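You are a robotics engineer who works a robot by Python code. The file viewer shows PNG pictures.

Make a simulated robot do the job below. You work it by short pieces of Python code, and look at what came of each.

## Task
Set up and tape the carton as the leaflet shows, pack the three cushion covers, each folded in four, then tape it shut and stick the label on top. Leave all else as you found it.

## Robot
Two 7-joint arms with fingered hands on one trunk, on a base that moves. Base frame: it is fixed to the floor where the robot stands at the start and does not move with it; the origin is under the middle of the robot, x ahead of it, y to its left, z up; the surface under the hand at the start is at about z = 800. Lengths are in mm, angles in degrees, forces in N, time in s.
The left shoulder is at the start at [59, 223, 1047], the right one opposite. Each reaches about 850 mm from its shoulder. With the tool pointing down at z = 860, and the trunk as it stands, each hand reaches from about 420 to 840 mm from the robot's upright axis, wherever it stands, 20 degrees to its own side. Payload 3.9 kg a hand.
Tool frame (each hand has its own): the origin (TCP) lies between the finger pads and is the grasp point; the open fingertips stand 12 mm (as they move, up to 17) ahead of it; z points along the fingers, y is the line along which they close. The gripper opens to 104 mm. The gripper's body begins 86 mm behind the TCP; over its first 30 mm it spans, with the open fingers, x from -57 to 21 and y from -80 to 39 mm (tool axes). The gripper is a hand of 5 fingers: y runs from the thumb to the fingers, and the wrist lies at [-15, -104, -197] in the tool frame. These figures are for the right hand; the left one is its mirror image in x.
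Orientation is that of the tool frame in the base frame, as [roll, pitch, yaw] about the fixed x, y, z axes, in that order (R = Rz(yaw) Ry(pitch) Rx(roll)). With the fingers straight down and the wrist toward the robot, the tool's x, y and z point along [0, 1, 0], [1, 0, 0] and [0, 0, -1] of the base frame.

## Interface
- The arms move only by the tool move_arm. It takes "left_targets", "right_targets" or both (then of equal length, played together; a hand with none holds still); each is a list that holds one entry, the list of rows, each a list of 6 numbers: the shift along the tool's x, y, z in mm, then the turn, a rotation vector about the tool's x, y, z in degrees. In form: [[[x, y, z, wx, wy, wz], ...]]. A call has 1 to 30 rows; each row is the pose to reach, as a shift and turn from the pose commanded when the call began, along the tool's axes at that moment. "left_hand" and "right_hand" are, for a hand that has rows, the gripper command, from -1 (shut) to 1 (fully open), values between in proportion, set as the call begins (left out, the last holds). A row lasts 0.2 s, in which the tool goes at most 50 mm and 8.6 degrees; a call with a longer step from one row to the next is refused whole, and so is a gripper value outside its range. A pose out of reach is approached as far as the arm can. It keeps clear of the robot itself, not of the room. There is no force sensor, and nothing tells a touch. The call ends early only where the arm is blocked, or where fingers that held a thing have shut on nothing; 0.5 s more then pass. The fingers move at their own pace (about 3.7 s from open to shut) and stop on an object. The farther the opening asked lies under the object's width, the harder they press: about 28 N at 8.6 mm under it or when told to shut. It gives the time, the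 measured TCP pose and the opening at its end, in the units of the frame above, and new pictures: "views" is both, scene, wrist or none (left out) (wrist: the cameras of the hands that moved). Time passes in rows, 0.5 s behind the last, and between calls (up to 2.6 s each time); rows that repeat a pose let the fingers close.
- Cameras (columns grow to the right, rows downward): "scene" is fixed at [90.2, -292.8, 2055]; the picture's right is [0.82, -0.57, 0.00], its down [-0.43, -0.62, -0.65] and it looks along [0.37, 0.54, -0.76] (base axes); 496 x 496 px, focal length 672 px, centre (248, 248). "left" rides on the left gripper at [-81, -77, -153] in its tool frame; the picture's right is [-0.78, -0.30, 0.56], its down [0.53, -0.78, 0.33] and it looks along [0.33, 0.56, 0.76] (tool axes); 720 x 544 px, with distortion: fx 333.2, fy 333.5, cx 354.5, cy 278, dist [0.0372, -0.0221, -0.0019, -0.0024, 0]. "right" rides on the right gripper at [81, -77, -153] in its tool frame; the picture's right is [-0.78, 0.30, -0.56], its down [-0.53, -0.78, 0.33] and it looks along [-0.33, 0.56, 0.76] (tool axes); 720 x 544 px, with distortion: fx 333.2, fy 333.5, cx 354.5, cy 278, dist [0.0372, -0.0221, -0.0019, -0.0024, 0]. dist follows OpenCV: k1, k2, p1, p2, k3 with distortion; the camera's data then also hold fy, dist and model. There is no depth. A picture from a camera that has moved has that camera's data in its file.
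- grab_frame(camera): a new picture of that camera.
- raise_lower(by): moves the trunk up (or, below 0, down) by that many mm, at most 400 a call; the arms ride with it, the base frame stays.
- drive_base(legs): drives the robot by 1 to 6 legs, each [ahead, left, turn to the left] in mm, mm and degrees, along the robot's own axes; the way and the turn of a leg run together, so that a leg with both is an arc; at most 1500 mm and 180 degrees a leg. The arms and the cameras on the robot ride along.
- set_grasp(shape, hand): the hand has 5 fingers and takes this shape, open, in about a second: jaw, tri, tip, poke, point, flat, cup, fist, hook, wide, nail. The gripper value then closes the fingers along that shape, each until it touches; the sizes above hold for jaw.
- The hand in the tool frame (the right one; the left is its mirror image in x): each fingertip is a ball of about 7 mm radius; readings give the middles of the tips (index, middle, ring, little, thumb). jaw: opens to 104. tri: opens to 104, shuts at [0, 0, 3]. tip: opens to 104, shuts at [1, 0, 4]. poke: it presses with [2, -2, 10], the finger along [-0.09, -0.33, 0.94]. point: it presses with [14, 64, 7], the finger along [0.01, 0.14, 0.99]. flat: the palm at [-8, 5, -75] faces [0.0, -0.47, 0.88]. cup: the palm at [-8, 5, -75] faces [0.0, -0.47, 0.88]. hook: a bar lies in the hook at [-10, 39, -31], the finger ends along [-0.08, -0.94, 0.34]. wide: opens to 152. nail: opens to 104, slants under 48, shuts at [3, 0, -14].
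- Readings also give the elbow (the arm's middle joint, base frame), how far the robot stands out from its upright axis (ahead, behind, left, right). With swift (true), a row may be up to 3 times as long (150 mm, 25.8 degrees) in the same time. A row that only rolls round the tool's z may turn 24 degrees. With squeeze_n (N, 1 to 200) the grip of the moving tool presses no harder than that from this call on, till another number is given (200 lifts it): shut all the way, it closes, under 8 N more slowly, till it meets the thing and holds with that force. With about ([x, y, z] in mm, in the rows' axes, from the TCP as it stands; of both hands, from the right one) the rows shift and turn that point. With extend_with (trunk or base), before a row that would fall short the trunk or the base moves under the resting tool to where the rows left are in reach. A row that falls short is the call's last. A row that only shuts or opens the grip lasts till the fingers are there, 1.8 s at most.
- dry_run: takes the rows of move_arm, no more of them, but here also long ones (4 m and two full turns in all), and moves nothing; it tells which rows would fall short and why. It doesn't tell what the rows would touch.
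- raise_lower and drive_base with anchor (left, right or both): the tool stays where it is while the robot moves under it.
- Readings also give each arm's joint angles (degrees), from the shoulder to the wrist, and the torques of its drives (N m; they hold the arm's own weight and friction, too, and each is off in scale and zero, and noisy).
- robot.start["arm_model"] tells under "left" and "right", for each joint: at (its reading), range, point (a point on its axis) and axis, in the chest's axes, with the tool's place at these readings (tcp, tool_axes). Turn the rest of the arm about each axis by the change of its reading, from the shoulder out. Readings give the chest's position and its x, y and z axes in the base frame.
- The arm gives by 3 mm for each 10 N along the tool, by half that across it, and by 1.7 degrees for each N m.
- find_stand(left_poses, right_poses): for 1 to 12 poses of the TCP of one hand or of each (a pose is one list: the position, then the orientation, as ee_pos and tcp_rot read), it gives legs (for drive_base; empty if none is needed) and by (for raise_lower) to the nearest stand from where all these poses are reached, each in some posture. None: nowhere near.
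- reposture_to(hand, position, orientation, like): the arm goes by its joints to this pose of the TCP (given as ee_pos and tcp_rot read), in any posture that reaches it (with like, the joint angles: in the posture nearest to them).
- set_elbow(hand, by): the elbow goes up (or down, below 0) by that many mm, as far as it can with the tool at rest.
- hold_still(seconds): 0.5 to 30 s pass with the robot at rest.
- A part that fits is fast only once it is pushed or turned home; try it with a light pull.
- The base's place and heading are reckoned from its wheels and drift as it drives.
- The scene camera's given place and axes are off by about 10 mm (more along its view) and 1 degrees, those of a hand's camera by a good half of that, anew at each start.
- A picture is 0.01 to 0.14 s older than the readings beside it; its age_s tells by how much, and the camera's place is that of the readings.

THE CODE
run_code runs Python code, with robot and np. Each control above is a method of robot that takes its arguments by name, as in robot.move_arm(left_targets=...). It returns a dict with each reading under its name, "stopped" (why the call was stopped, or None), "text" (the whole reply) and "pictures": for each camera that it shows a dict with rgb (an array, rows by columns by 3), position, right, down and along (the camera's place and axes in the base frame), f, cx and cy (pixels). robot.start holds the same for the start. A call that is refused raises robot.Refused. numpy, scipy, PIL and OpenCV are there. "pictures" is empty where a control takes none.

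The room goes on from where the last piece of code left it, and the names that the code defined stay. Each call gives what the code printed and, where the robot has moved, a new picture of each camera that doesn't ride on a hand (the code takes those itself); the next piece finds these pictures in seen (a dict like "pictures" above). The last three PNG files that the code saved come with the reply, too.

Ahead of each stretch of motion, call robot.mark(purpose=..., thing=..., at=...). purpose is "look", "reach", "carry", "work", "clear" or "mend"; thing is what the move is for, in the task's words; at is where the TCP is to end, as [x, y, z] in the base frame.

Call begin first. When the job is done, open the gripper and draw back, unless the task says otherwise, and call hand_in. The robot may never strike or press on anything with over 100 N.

Request:
begin()

```text
The code runs in /workdir/runs/start0.
t: 0.0
left_ee_pos: [332.2, 505.3, 924.7]
left_tcp_rot: [179.9, 0.0, 90.0]
left_width: 103.7
left_shape: jaw
left_fingertips: [[-5.7, 58.1, 2.7], [10.8, 59.2, 4.1], [27.9, 60.0, -0.4], [42.1, 57.1, -18.8], [-0.3, -59.3, 2.2]]
left_joint angles: [75.0, 120.9, -61.2, 120.6, 102.1, -52.6, 3.5]
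left_joint torques: [0.77, 5.41, 6.99, -1.64, -0.04, 0.87, -0.03]
left_elbow: [-76.0, 513.0, 1121.0]
right_ee_pos: [429.6, 72.2, 958.7]
right_tcp_rot: [-179.9, 0.1, 90.1]
right_width: 103.7
right_shape: jaw
right_fingertips: [[5.9, 58.8, 2.5], [-11.1, 59.1, 3.6], [-28.4, 58.8, 0.3], [-42.8, 57.2, -19.1], [0.1, -59.4, 2.5]]
right_joint angles: [123.2, 7.5, -90.9, 108.8, -103.6, 91.8, -78.8]
right_joint torques: [11.68, 1.81, 7.1, -1.83, -0.5, 0.29, -0.11]
right_elbow: [360.0, -246.0, 1177.0]
trunk travel left (down, up): [-172.0, 219.0]
robot x, y, heading: [-1.4, -2.4, -0.2]
stands out: [510.0, 420.0, 580.0, 300.0]
chest position: [20.0, 2.5, 1053.6]
chest axes: [[0.9852, -0.0004, -0.1714], [0.0, 1.0, -0.0024], [0.1714, 0.0023, 0.9852]]
at 0 s; pictures: scene
```

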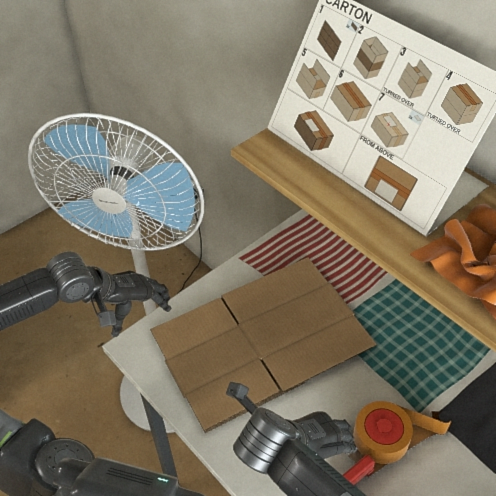

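```python
from PIL import Image
import json
print(robot.start.keys())
for k,v in robot.start.items():
    if k not in('pictures','text'): print(k, v)
P={}
for c in ['scene','left','right']:
    r=robot.grab_frame(camera=c)
    p=r['pictures'][c]; P[c]=p
    print(c,{k:v for k,v in p.items() if k!='rgb'})
    im=Image.fromarray(p['rgb'])
    if c=='scene': im=im.resize((1488,1488),Image.LANCZOS)
    else: im=im.resize((1440,1088),Image.LANCZOS)
    im.save(f'{c}.png')
```

```text
dict_keys(['stopped', 'text', 't', 'left_ee_pos', 'left_tcp_rot', 'left_width', 'left_shape', 'left_fingertips', 'left_joint angles', 'left_joint torques', 'left_elbow', 'right_ee_pos', 'right_tcp_rot', 'right_width', 'right_shape', 'right_fingertips', 'right_joint angles', 'right_joint torques', 'right_elbow', 'trunk travel left (down, up)', 'robot x, y, heading', 'stands out', 'chest position', 'chest axes', 'pictures', 'arm_model'])
stopped None
t 0.0
left_ee_pos [332.2, 505.3, 924.7]
left_tcp_rot [179.9, 0.0, 90.0]
left_width 103.7
left_shape jaw
left_fingertips [[-5.7, 58.1, 2.7], [10.8, 59.2, 4.1], [27.9, 60.0, -0.4], [42.1, 57.1, -18.8], [-0.3, -59.3, 2.2]]
left_joint angles [75.0, 120.9, -61.2, 120.6, 102.1, -52.6, 3.5]
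left_joint torques [0.77, 5.41, 6.99, -1.64, -0.04, 0.87, -0.03]
left_elbow [-76.0, 513.0, 1121.0]
right_ee_pos [429.6, 72.2, 958.7]
right_tcp_rot [-179.9, 0.1, 90.1]
right_width 103.7
right_shape jaw
right_fingertips [[5.9, 58.8, 2.5], [-11.1, 59.1, 3.6], [-28.4, 58.8, 0.3], [-42.8, 57.2, -19.1], [0.1, -59.4, 2.5]]
right_joint angles [123.2, 7.5, -90.9, 108.8, -103.6, 91.8, -78.8]
right_joint torques [11.68, 1.81, 7.1, -1.83, -0.5, 0.29, -0.11]
right_elbow [360.0, -246.0, 1177.0]
trunk travel left (down, up) [-172.0, 219.0]
robot x, y, heading [-1.4, -2.4, -0.2]
stands out [510.0, 420.0, 580.0, 300.0]
chest position [20.0, 2.5, 1053.6]
chest axes [[0.9852, -0.0004, -0.1714], [0.0, 1.0, -0.0024], [0.1714, 0.0023, 0.9852]]
arm_model {'left': {'at': [75.0, 120.92, -61.23, 120.59, 102.09, -52.58, 3.5], 'range': [[-66.0, 170.0], [-23.0, 147.0], [-147.0, 147.0], [2.0, 144.0], [-164.0, 164.0], [-115.0, 115.0], [-172.0, 172.0]], 'point': [[39.4, 151.1, 0.9], [39.4, 220.6, 1.1], [-9.5, 304.8, 14.3], [-106.4, 510.4, 50.7], [-11.0, 525.1, 71.7], [191.6, 515.0, 105.7], [231.8, 515.2, 68.2]], 'axis': [[0.0004, -1.0, -0.0023], [0.2585, -0.0021, 0.966], [0.4968, -0.8573, -0.1348], [0.1722, 0.2496, -0.9529], [-0.9851, 0.0487, -0.1652], [-0.0411, -0.9979, -0.049], [-0.7314, -0.0034, 0.682]], 'slides': [False, False, False, False, False, False, False], 'tcp': [328.7, 500.9, -70.5], 'tool_axes': [[-0.0006, 1.0, 0.0043], [0.9848, -0.0002, 0.1737], [0.1737, 0.0044, -0.9848]]}, 'right': {'at': [123.19, 7.46, -90.87, 108.78, -103.61, 91.76, -78.82], 'range': [[-66.0, 170.0], [-23.0, 147.0], [-147.0, 147.0], [2.0, 144.0], [-164.0, 164.0], [-115.0, 115.0], [-172.0, 172.0]], 'point': [[39.5, -156.0, 0.2], [39.5, -225.5, 0.0], [121.1, -238.4, 53.4], [313.6, -248.5, 179.1], [314.9, -149.7, 178.4],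 [282.7, 51.9, 154.3], [322.8, 52.1, 116.6]], 'axis': [[0.0004, -1.0, -0.0023], [0.5478, 0.0022, -0.8366], [0.8296, -0.1308, 0.5429], [-0.5461, 0.0129, 0.8376], [-0.1568, 0.9806, -0.1173], [-0.6713, -0.1929, -0.7156], [0.7289, 0.0034, -0.6846]], 'slides': [False, False, False, False, False, False, False], 'tcp': [419.1, 67.7, -22.3], 'tool_axes': [[-0.0018, 1.0, 0.003], [0.9854, 0.0012, 0.1701], [0.1701, 0.0033, -0.9854]]}}
scene {'position': array([  90.2, -292.8, 2055. ]), 'right': array([ 0.8242, -0.5663,  0.    ]), 'down': array([-0.4284, -0.6235, -0.654 ]), 'along': array([ 0.3704,  0.539 , -0.7565]), 'f': 672.2, 'cx': 248.0, 'cy': 248.0, 'age_s': 0.045}
left {'position': array([ 255.6,  424.8, 1077.4]), 'right': array([-0.2959, -0.7757, -0.5575]), 'down': array([-0.7755,  0.5358, -0.3339]), 'along': array([ 0.5577,  0.3334, -0.7601]), 'f': 333.2, 'cx': 354.5, 'cy': 278.0, 'fy': 333.5, 'dist': array([ 0.0372, -0.0221, -0.0019, -0.0024,  0.    ]), 'model': 'radial', 'age_s': 0.036}
right {'position': array([ 352.8,  152.7, 1112.1]), 'right': array([ 0.2973, -0.7756,  0.5569]), 'down': array([-0.7775, -0.5351, -0.3303]), 'along': array([ 0.5543, -0.3348, -0.762 ]), 'f': 333.2, 'cx': 354.5, 'cy': 278.0, 'fy': 333.5, 'dist': array([ 0.0372, -0.0221, -0.0019, -0.0024,  0.    ]), 'model': 'radial', 'age_s': 0.02}
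at 0 s; pictures: scene.png, left.png, right.png
```

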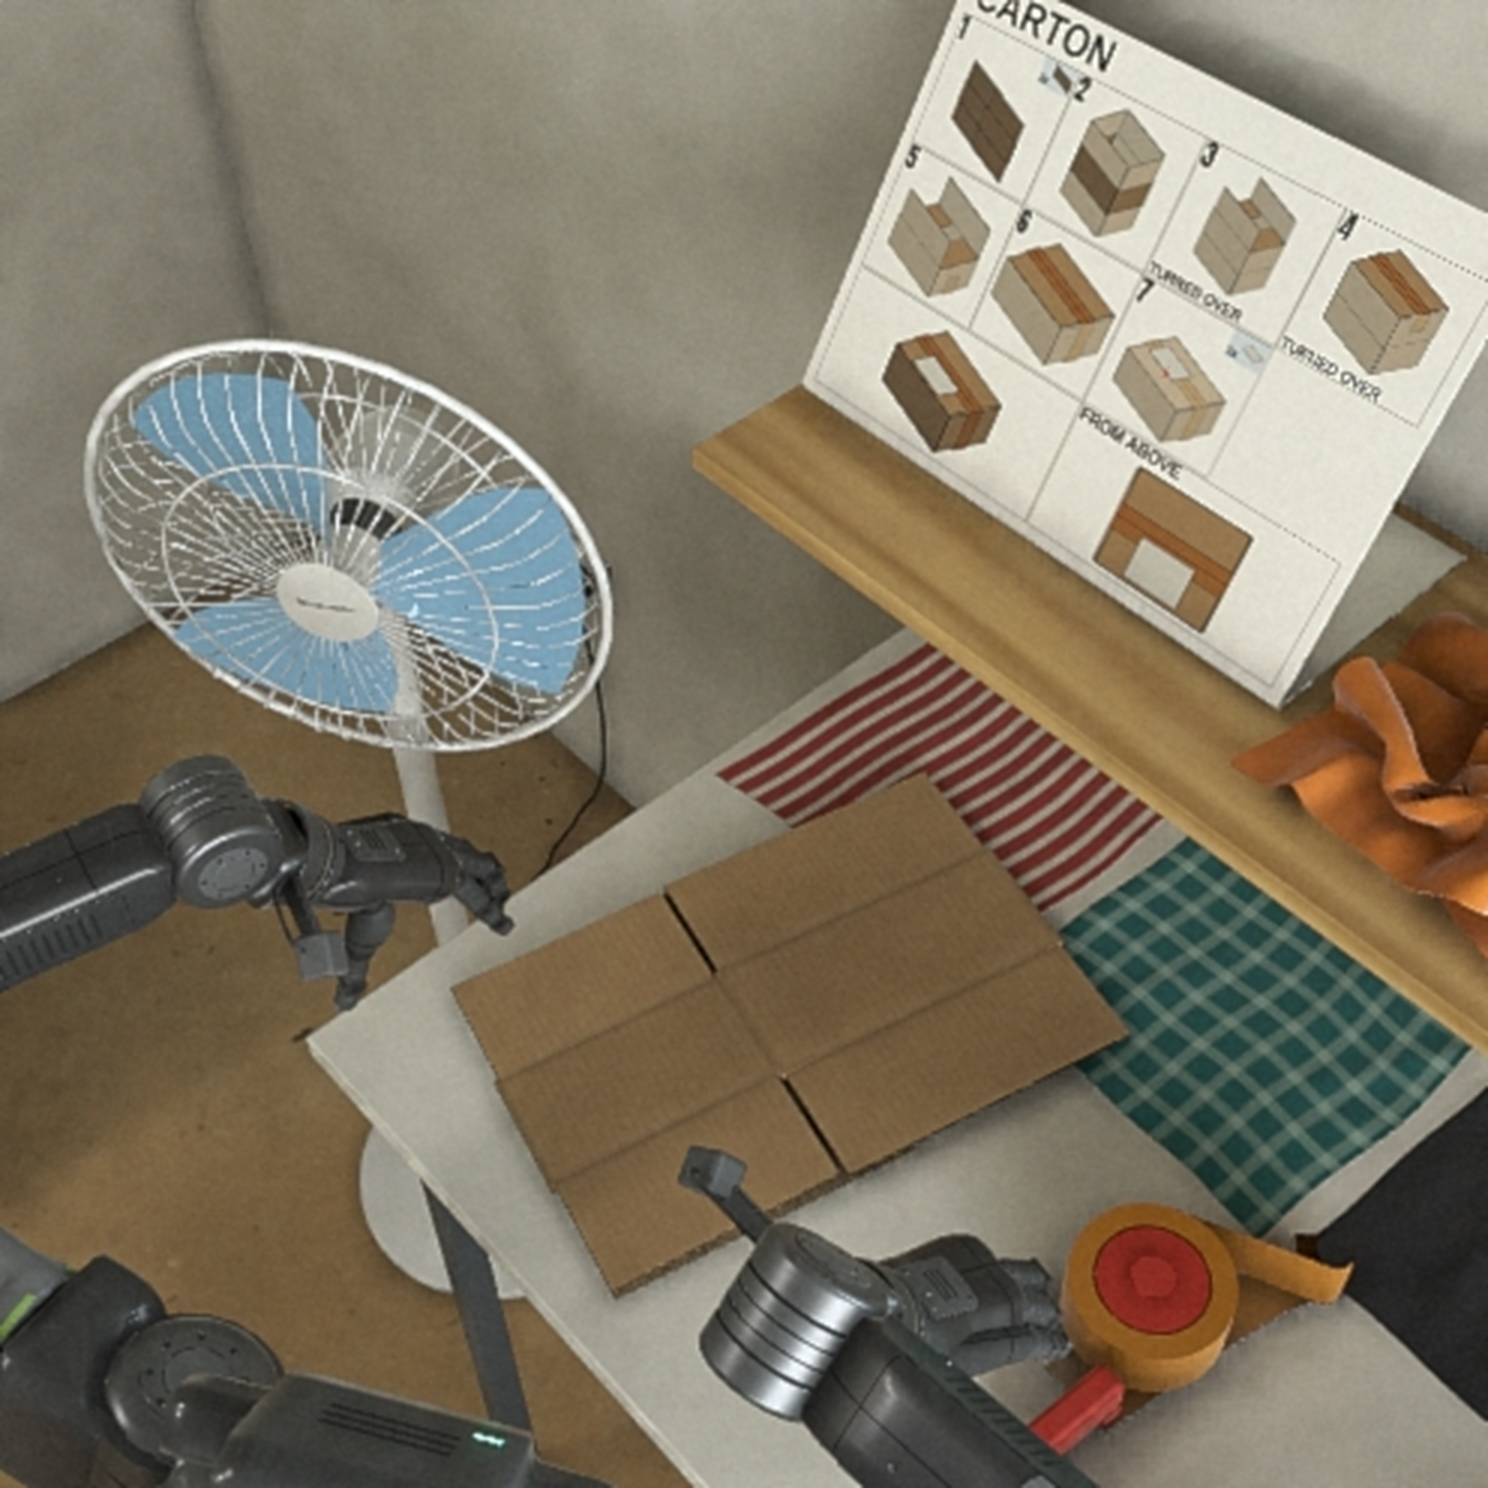

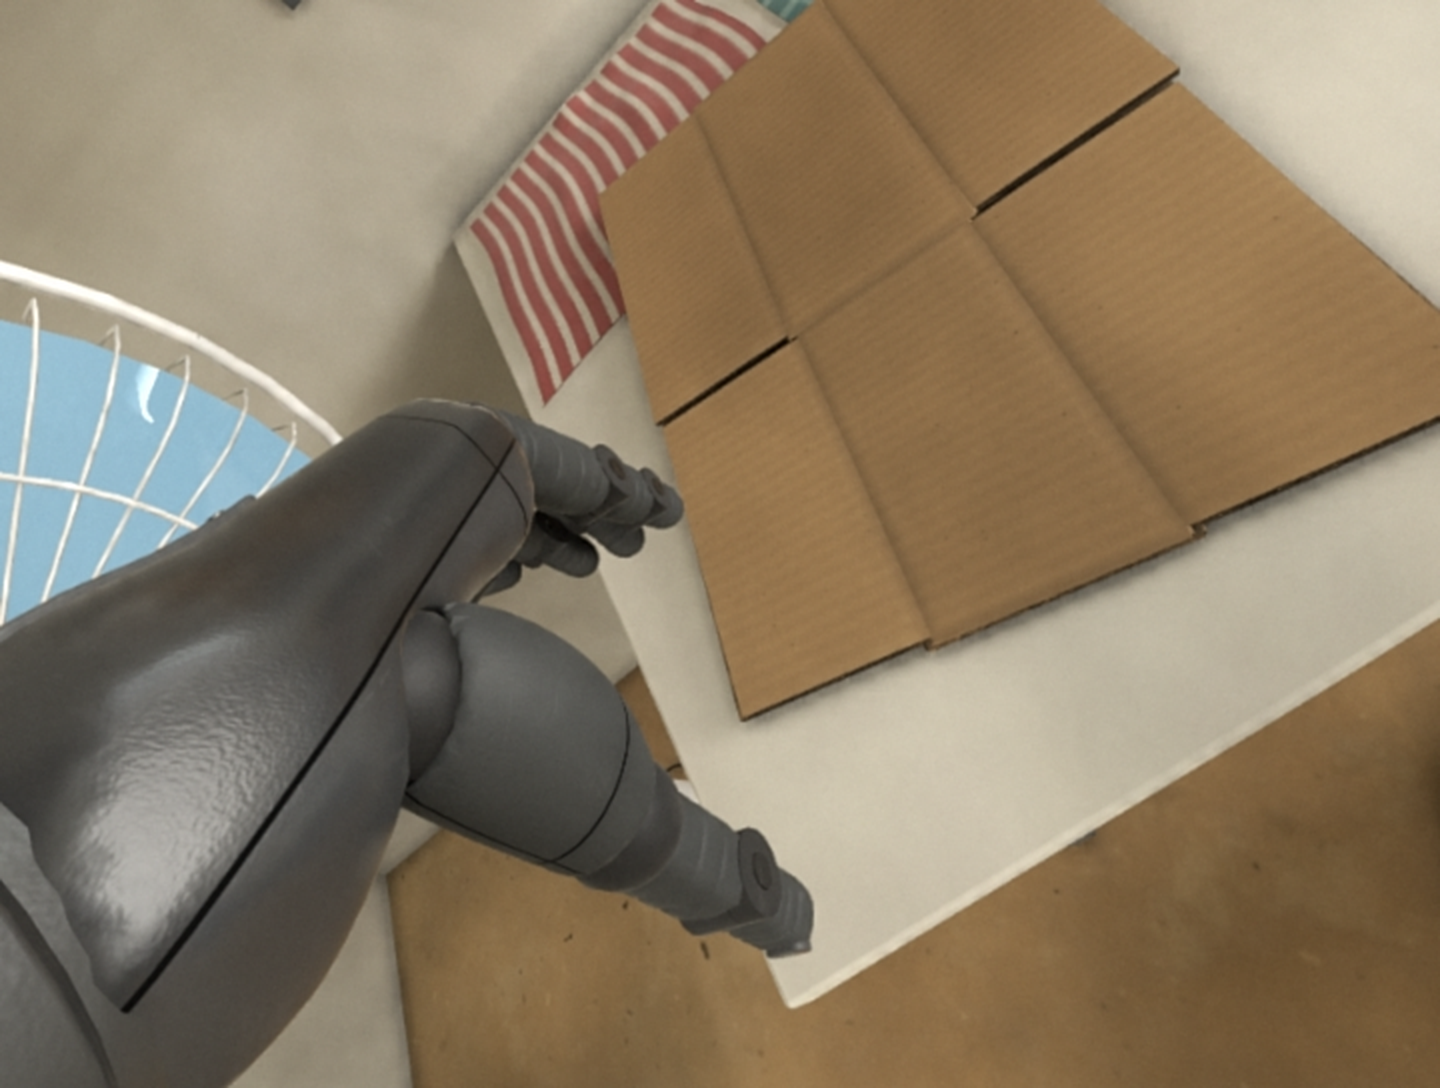

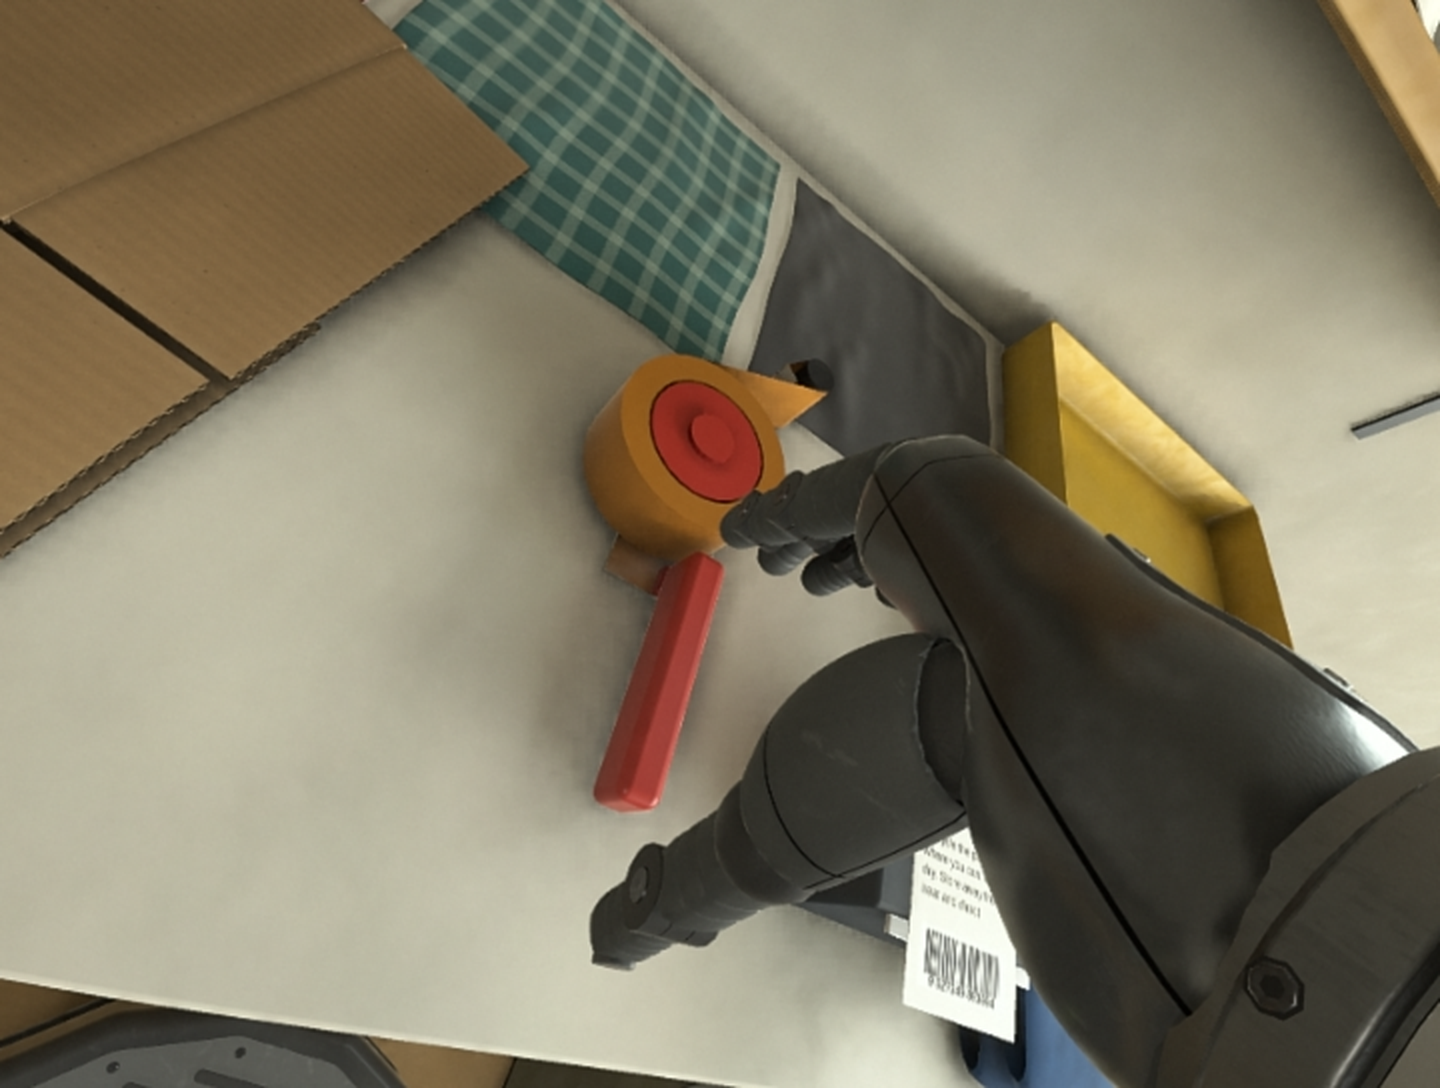

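```python
import cv2
from scipy.spatial.transform import Rotation as Rot
fr=[robot.grab_frame(camera='scene')['pictures']['scene']['rgb'].astype(float) for i in range(8)]
print(np.std(fr,axis=0).mean())
avg=np.mean(fr,axis=0).astype(np.uint8)
src=np.float32([[955/3,0-5/3],[1530/3,235/3],[1283/3,706/3],[805/3,384/3]])
dst=np.float32([[100,100],[1400,100],[1400,1200],[100,1200]])
H=cv2.getPerspectiveTransform(src,dst)
Image.fromarray(cv2.warpPerspective(avg,H,(1500,1300),flags=cv2.INTER_LANCZOS4)).save('leaf.png')
def ray(p,u,v):
    if 'dist' in p:
        K=np.array([[p['f'],0,p['cx']],[0,p['fy'],p['cy']],[0,0,1]])
        x,y=cv2.undistortPoints(np.array([[[u,v]]],float),K,np.array(p['dist']))[0,0]
    else:
        x=(u-p['cx'])/p['f']; y=(v-p['cy'])/p['f']
    d=np.array(p['along'])+x*np.array(p['right'])+y*np.array(p['down'])
    return np.array(p['position'],float),d/np.linalg.norm(d)
def onz(p,u,v,z):
    o,d=ray(p,u,v); return o+d*(z-o[2])/d[2]
def proj(p,X):
    X=np.atleast_2d(np.array(X,float))-np.array(p['position'])
    c=np.stack([X@p['right'],X@p['down'],X@p['along']],1)
    x=c[:,0]/c[:,2]; y=c[:,1]/c[:,2]
    if 'dist' in p:
        k1,k2,p1,p2,k3=p['dist']; r2=x*x+y*y; s=1+k1*r2+k2*r2*r2+k3*r2**3
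        x,y=x*s+2*p1*x*y+p2*(r2+2*x*x), y*s+p1*(r2+2*y*y)+2*p2*x*y
    return np.stack([p['f']*x+p['cx'],p.get('fy',p['f'])*y+p['cy']],1)
def tri(*obs):
    A=np.zeros((3,3));b=np.zeros(3)
    rs=[ray(*o) for o in obs]
    for o,d in rs:
        M=np.eye(3)-np.outer(d,d);A+=M;b+=M@o
    X=np.linalg.solve(A,b)
    return X.round(1),[round(float(np.linalg.norm(np.cross(X-o,d))),1) for o,d in rs]
def ortho(p,z,xr=(200,1000),yr=(-600,600),s=1.2,grid=50,name=None):
    xs=np.arange(xr[1],xr[0],-1/s); ys=np.arange(yr[1],yr[0],-1/s)
    Y,X=np.meshgrid(ys,xs)
    W=np.stack([X.ravel(),Y.ravel(),np.full(X.size,z)],1)
    uv=proj(p,W).astype(np.float32)
    Wc=W-p['position']; dep=Wc@p['along']
    rr=np.hypot(Wc@p['right'],Wc@p['down'])/np.maximum(dep,1e-6)
    uv[(dep<1)|(rr>1.6)]=-100
    im=cv2.remap(p['rgb'],uv[:,0].reshape(X.shape),uv[:,1].reshape(X.shape),cv2.INTER_CUBIC)
    if grid:
      ov=im.copy()
      for x in range(int(np.ceil(xr[0]/grid))*grid,int(xr[1])+1,grid):
        r=int(round((xr[1]-x)*s)); cv2.line(ov,(0,r),(im.shape[1],r),(0,255,255),1); cv2.putText(im,str(x),(2,r-2),0,0.45,(255,0,0),1);cv2.putText(ov,str(x),(2,r-2),0,0.45,(255,0,0),1)
      for y in range(int(np.ceil(yr[0]/grid))*grid,int(yr[1])+1,grid):
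        c=int(round((yr[1]-y)*s)); cv2.line(ov,(c,0),(c,im.shape[0]),(0,255,255),1); cv2.putText(im,str(y),(c+2,12),0,0.45,(255,0,0),1);cv2.putText(ov,str(y),(c+2,12),0,0.45,(255,0,0),1)
      im=cv2.addWeighted(im,0.7,ov,0.3,0)
    if name: Image.fromarray(im).save(name)
    return im
ortho(P['scene'],800,name='o_scene.png')
ortho(P['right'],800,name='o_right.png')
S,L,R_=P['scene'],P['left'],P['right']
print(tri((S,452/3,988/3),(L,743/2,718/2)))
print(tri((S,308/3,1042/3),(L,790/2,1005/2)))
print(tri((S,783/3,1075/3),(L,975/2,215/2),(R_,10/2,222/2)))
print(tri((S,1130/3,1033/3),(R_,528/2,170/2)))
print(tri((S,925/3,772/3),(L,600/2,192/2)))
print(tri((S,717/3,775/3),(L,546/2,403/2)))
print(tri((S,843/3,1170/3),(L,1178/2,76/2),(R_,222/2,379/2)))
print(tri((S,1155/3,1277/3),(R_,712/2,437/2)))
```

```text
1.6467448117743637
(array([430.1, 633.9, 641.4]), [3.9, 3.9])
(array([266.6, 546.1, 828.9]), [20.0, 20.0])
(array([539.5, 339.9, 794.4]), [16.4, 4.2, 18.4])
(array([808.8, 236.3, 750.1]), [5.1, 5.1])
(array([814.6, 507.6, 800.9]), [12.8, 12.8])
(array([681.8, 622.1, 778.2]), [16.8, 16.8])
(array([527.7, 248.7, 797.5]), [15.1, 3.7, 17.9])
(array([655.1,  50.3, 811.9]), [4.3, 4.3])
at 0 s; pictures: leaf.png, o_scene.png, o_right.png
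```

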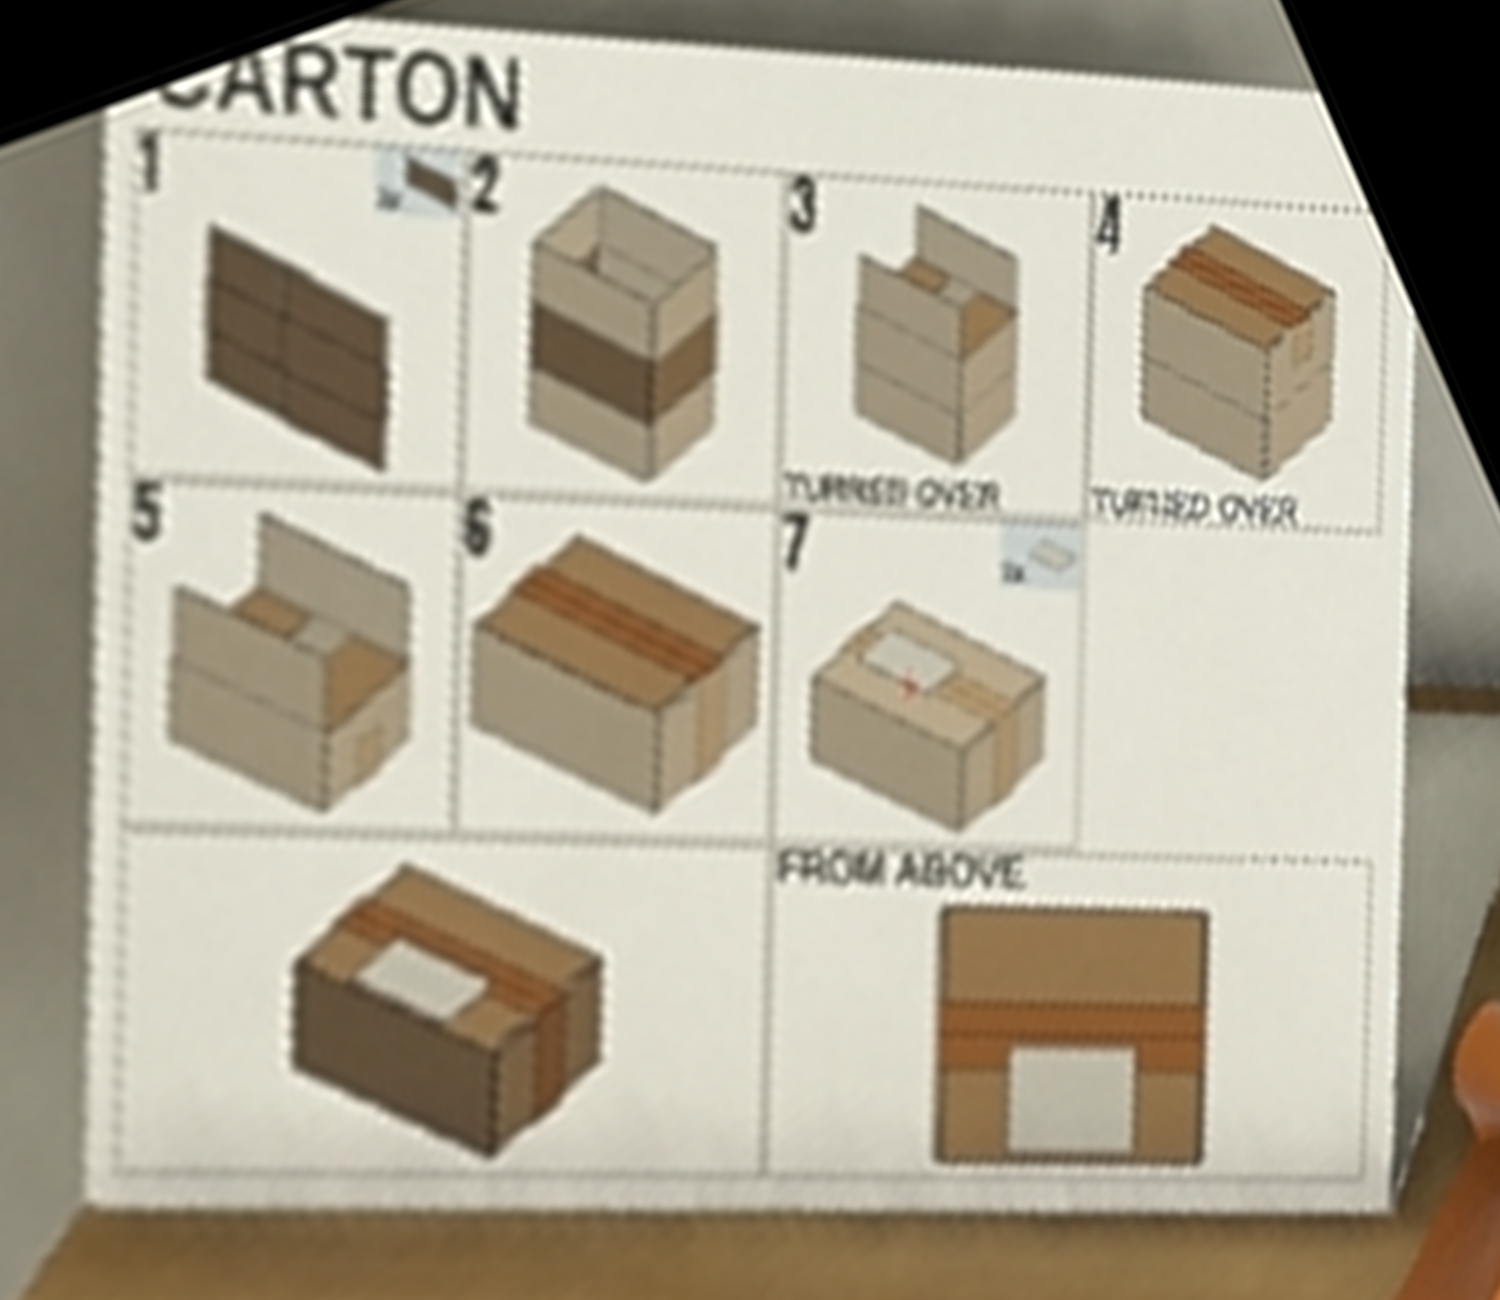

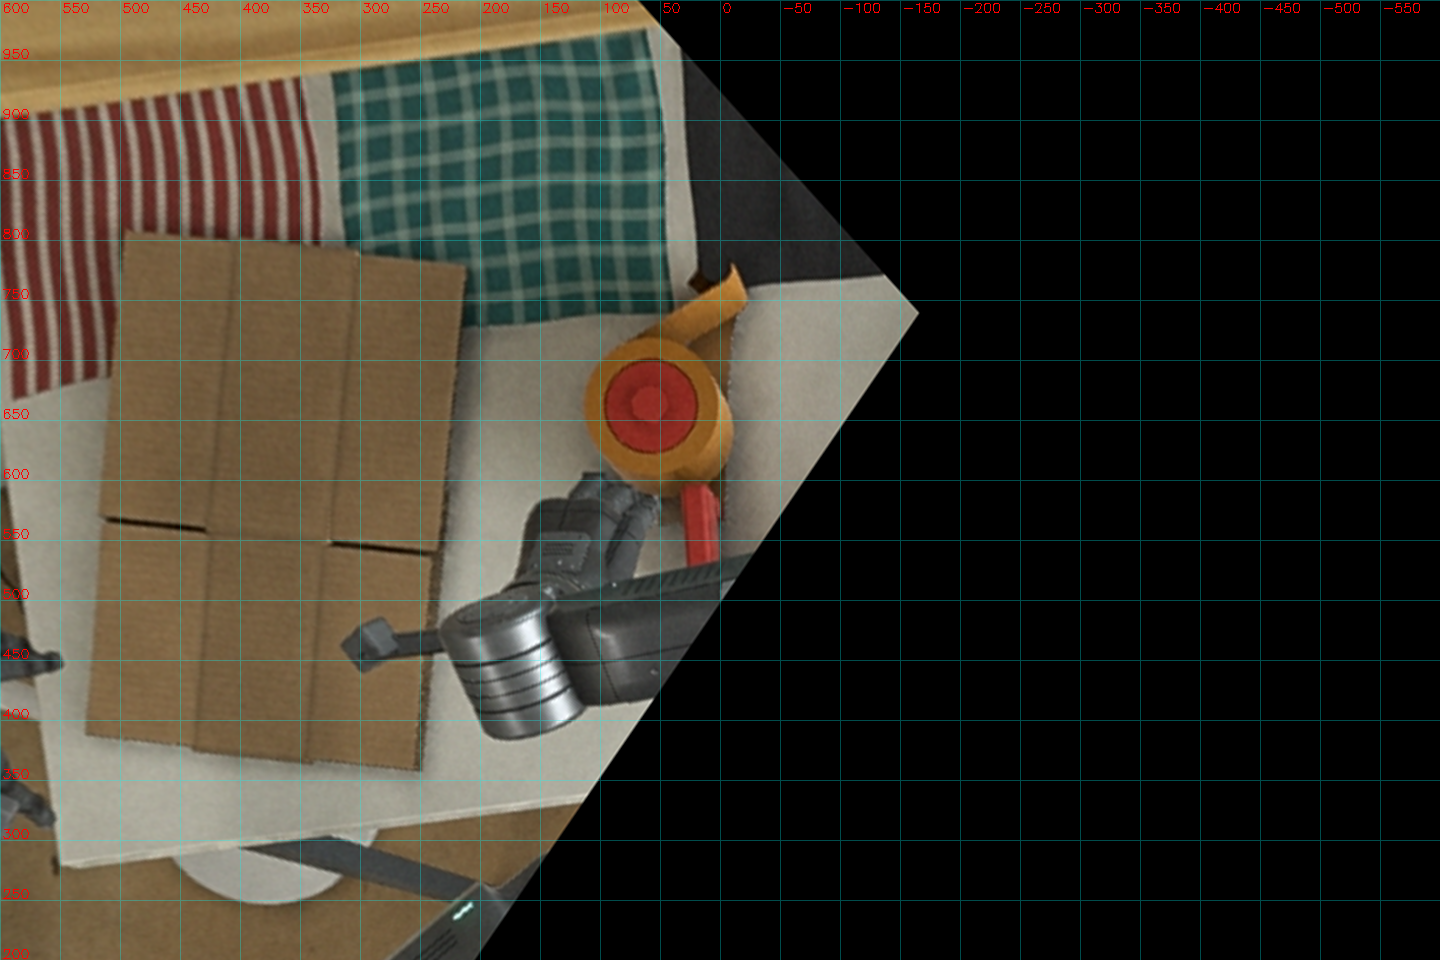

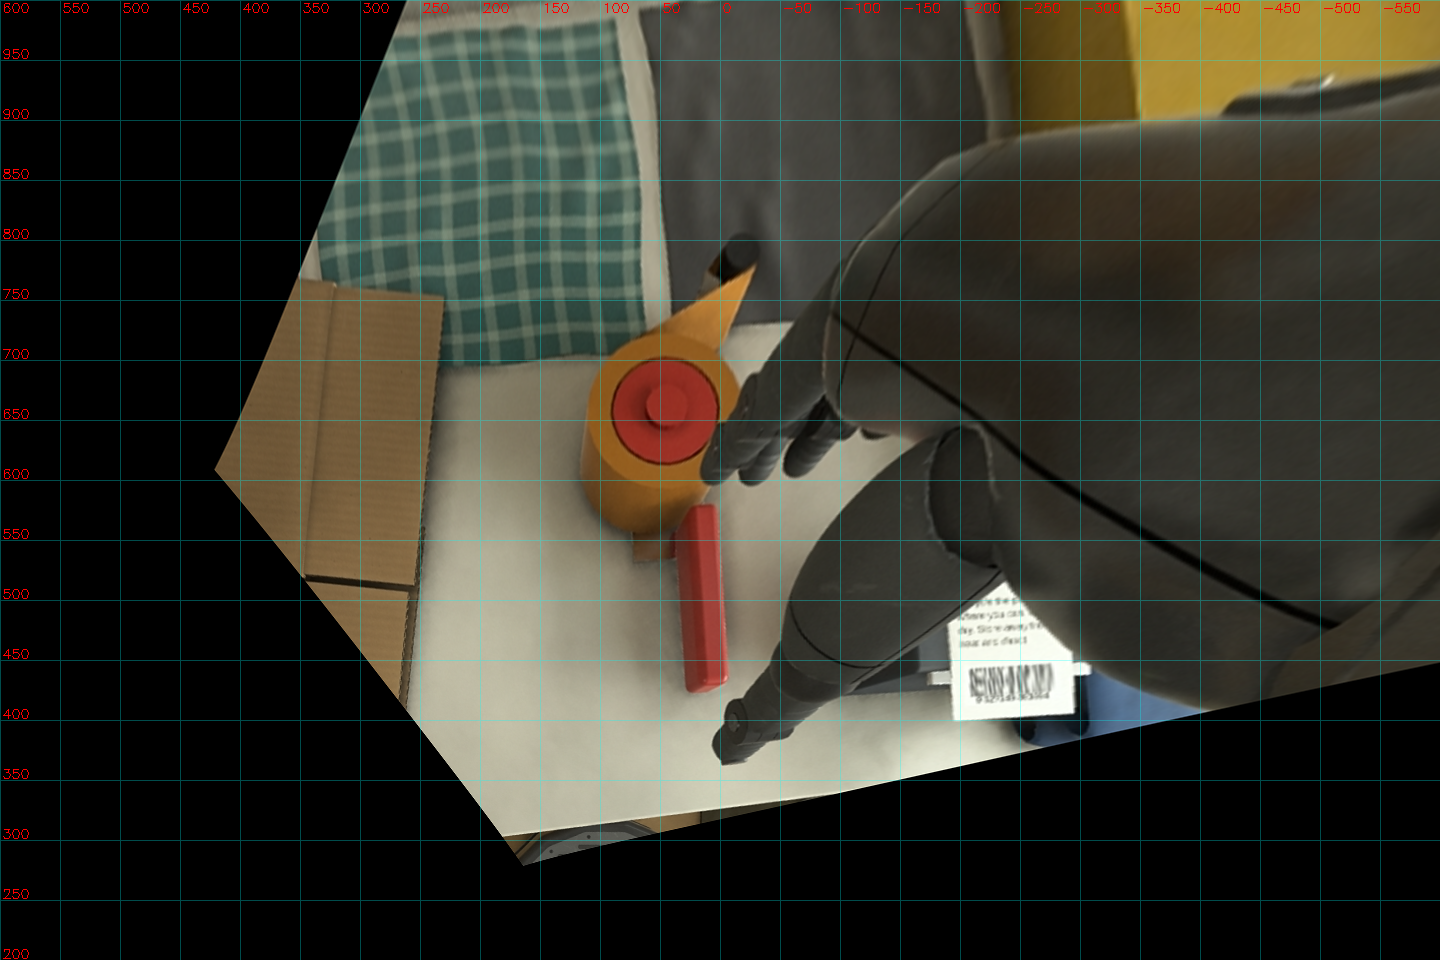

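```python
print(tri((L,975/2,215/2),(R_,10/2,222/2)))
print(tri((L,1178/2,76/2),(R_,222/2,379/2)))
def crop(p,u0,v0,u1,v1,s=6,name='c.png',step=10,gain=1.0,gam=1.0):
    rgb=p['rgb'] if isinstance(p,dict) else p
    c=rgb[v0:v1,u0:u1]
    c=np.clip(((c/255.)**gam)*gain*255,0,255).astype(np.uint8)
    im=cv2.resize(c,None,fx=s,fy=s,interpolation=cv2.INTER_CUBIC)
    for u in range((u0//step+1)*step,u1,step):
        x=int((u-u0+0.5)*s); cv2.line(im,(x,0),(x,8),(0,255,255),1)
        if u%(2*step)==0: cv2.putText(im,str(u),(x-12,22),0,0.45,(0,255,255),1)
    for v in range((v0//step+1)*step,v1,step):
        y=int((v-v0+0.5)*s); cv2.line(im,(0,y),(8,y),(0,255,255),1)
        if v%(2*step)==0: cv2.putText(im,str(v),(10,y+4),0,0.45,(0,255,255),1)
    if name: Image.fromarray(im).save(name)
    return im
S['rgb']=avg
crop(S,90,200,390,450,5,'a.png')
crop(L,210,0,720,380,3,'b.png')
crop(R_,0,0,440,300,3,'c.png')
```

```text
(array([521. , 343.5, 810.5]), [6.1, 6.1])
(array([508.9, 255.3, 813.9]), [5.3, 5.3])
at 0 s; pictures: a.png, b.png, c.png
```

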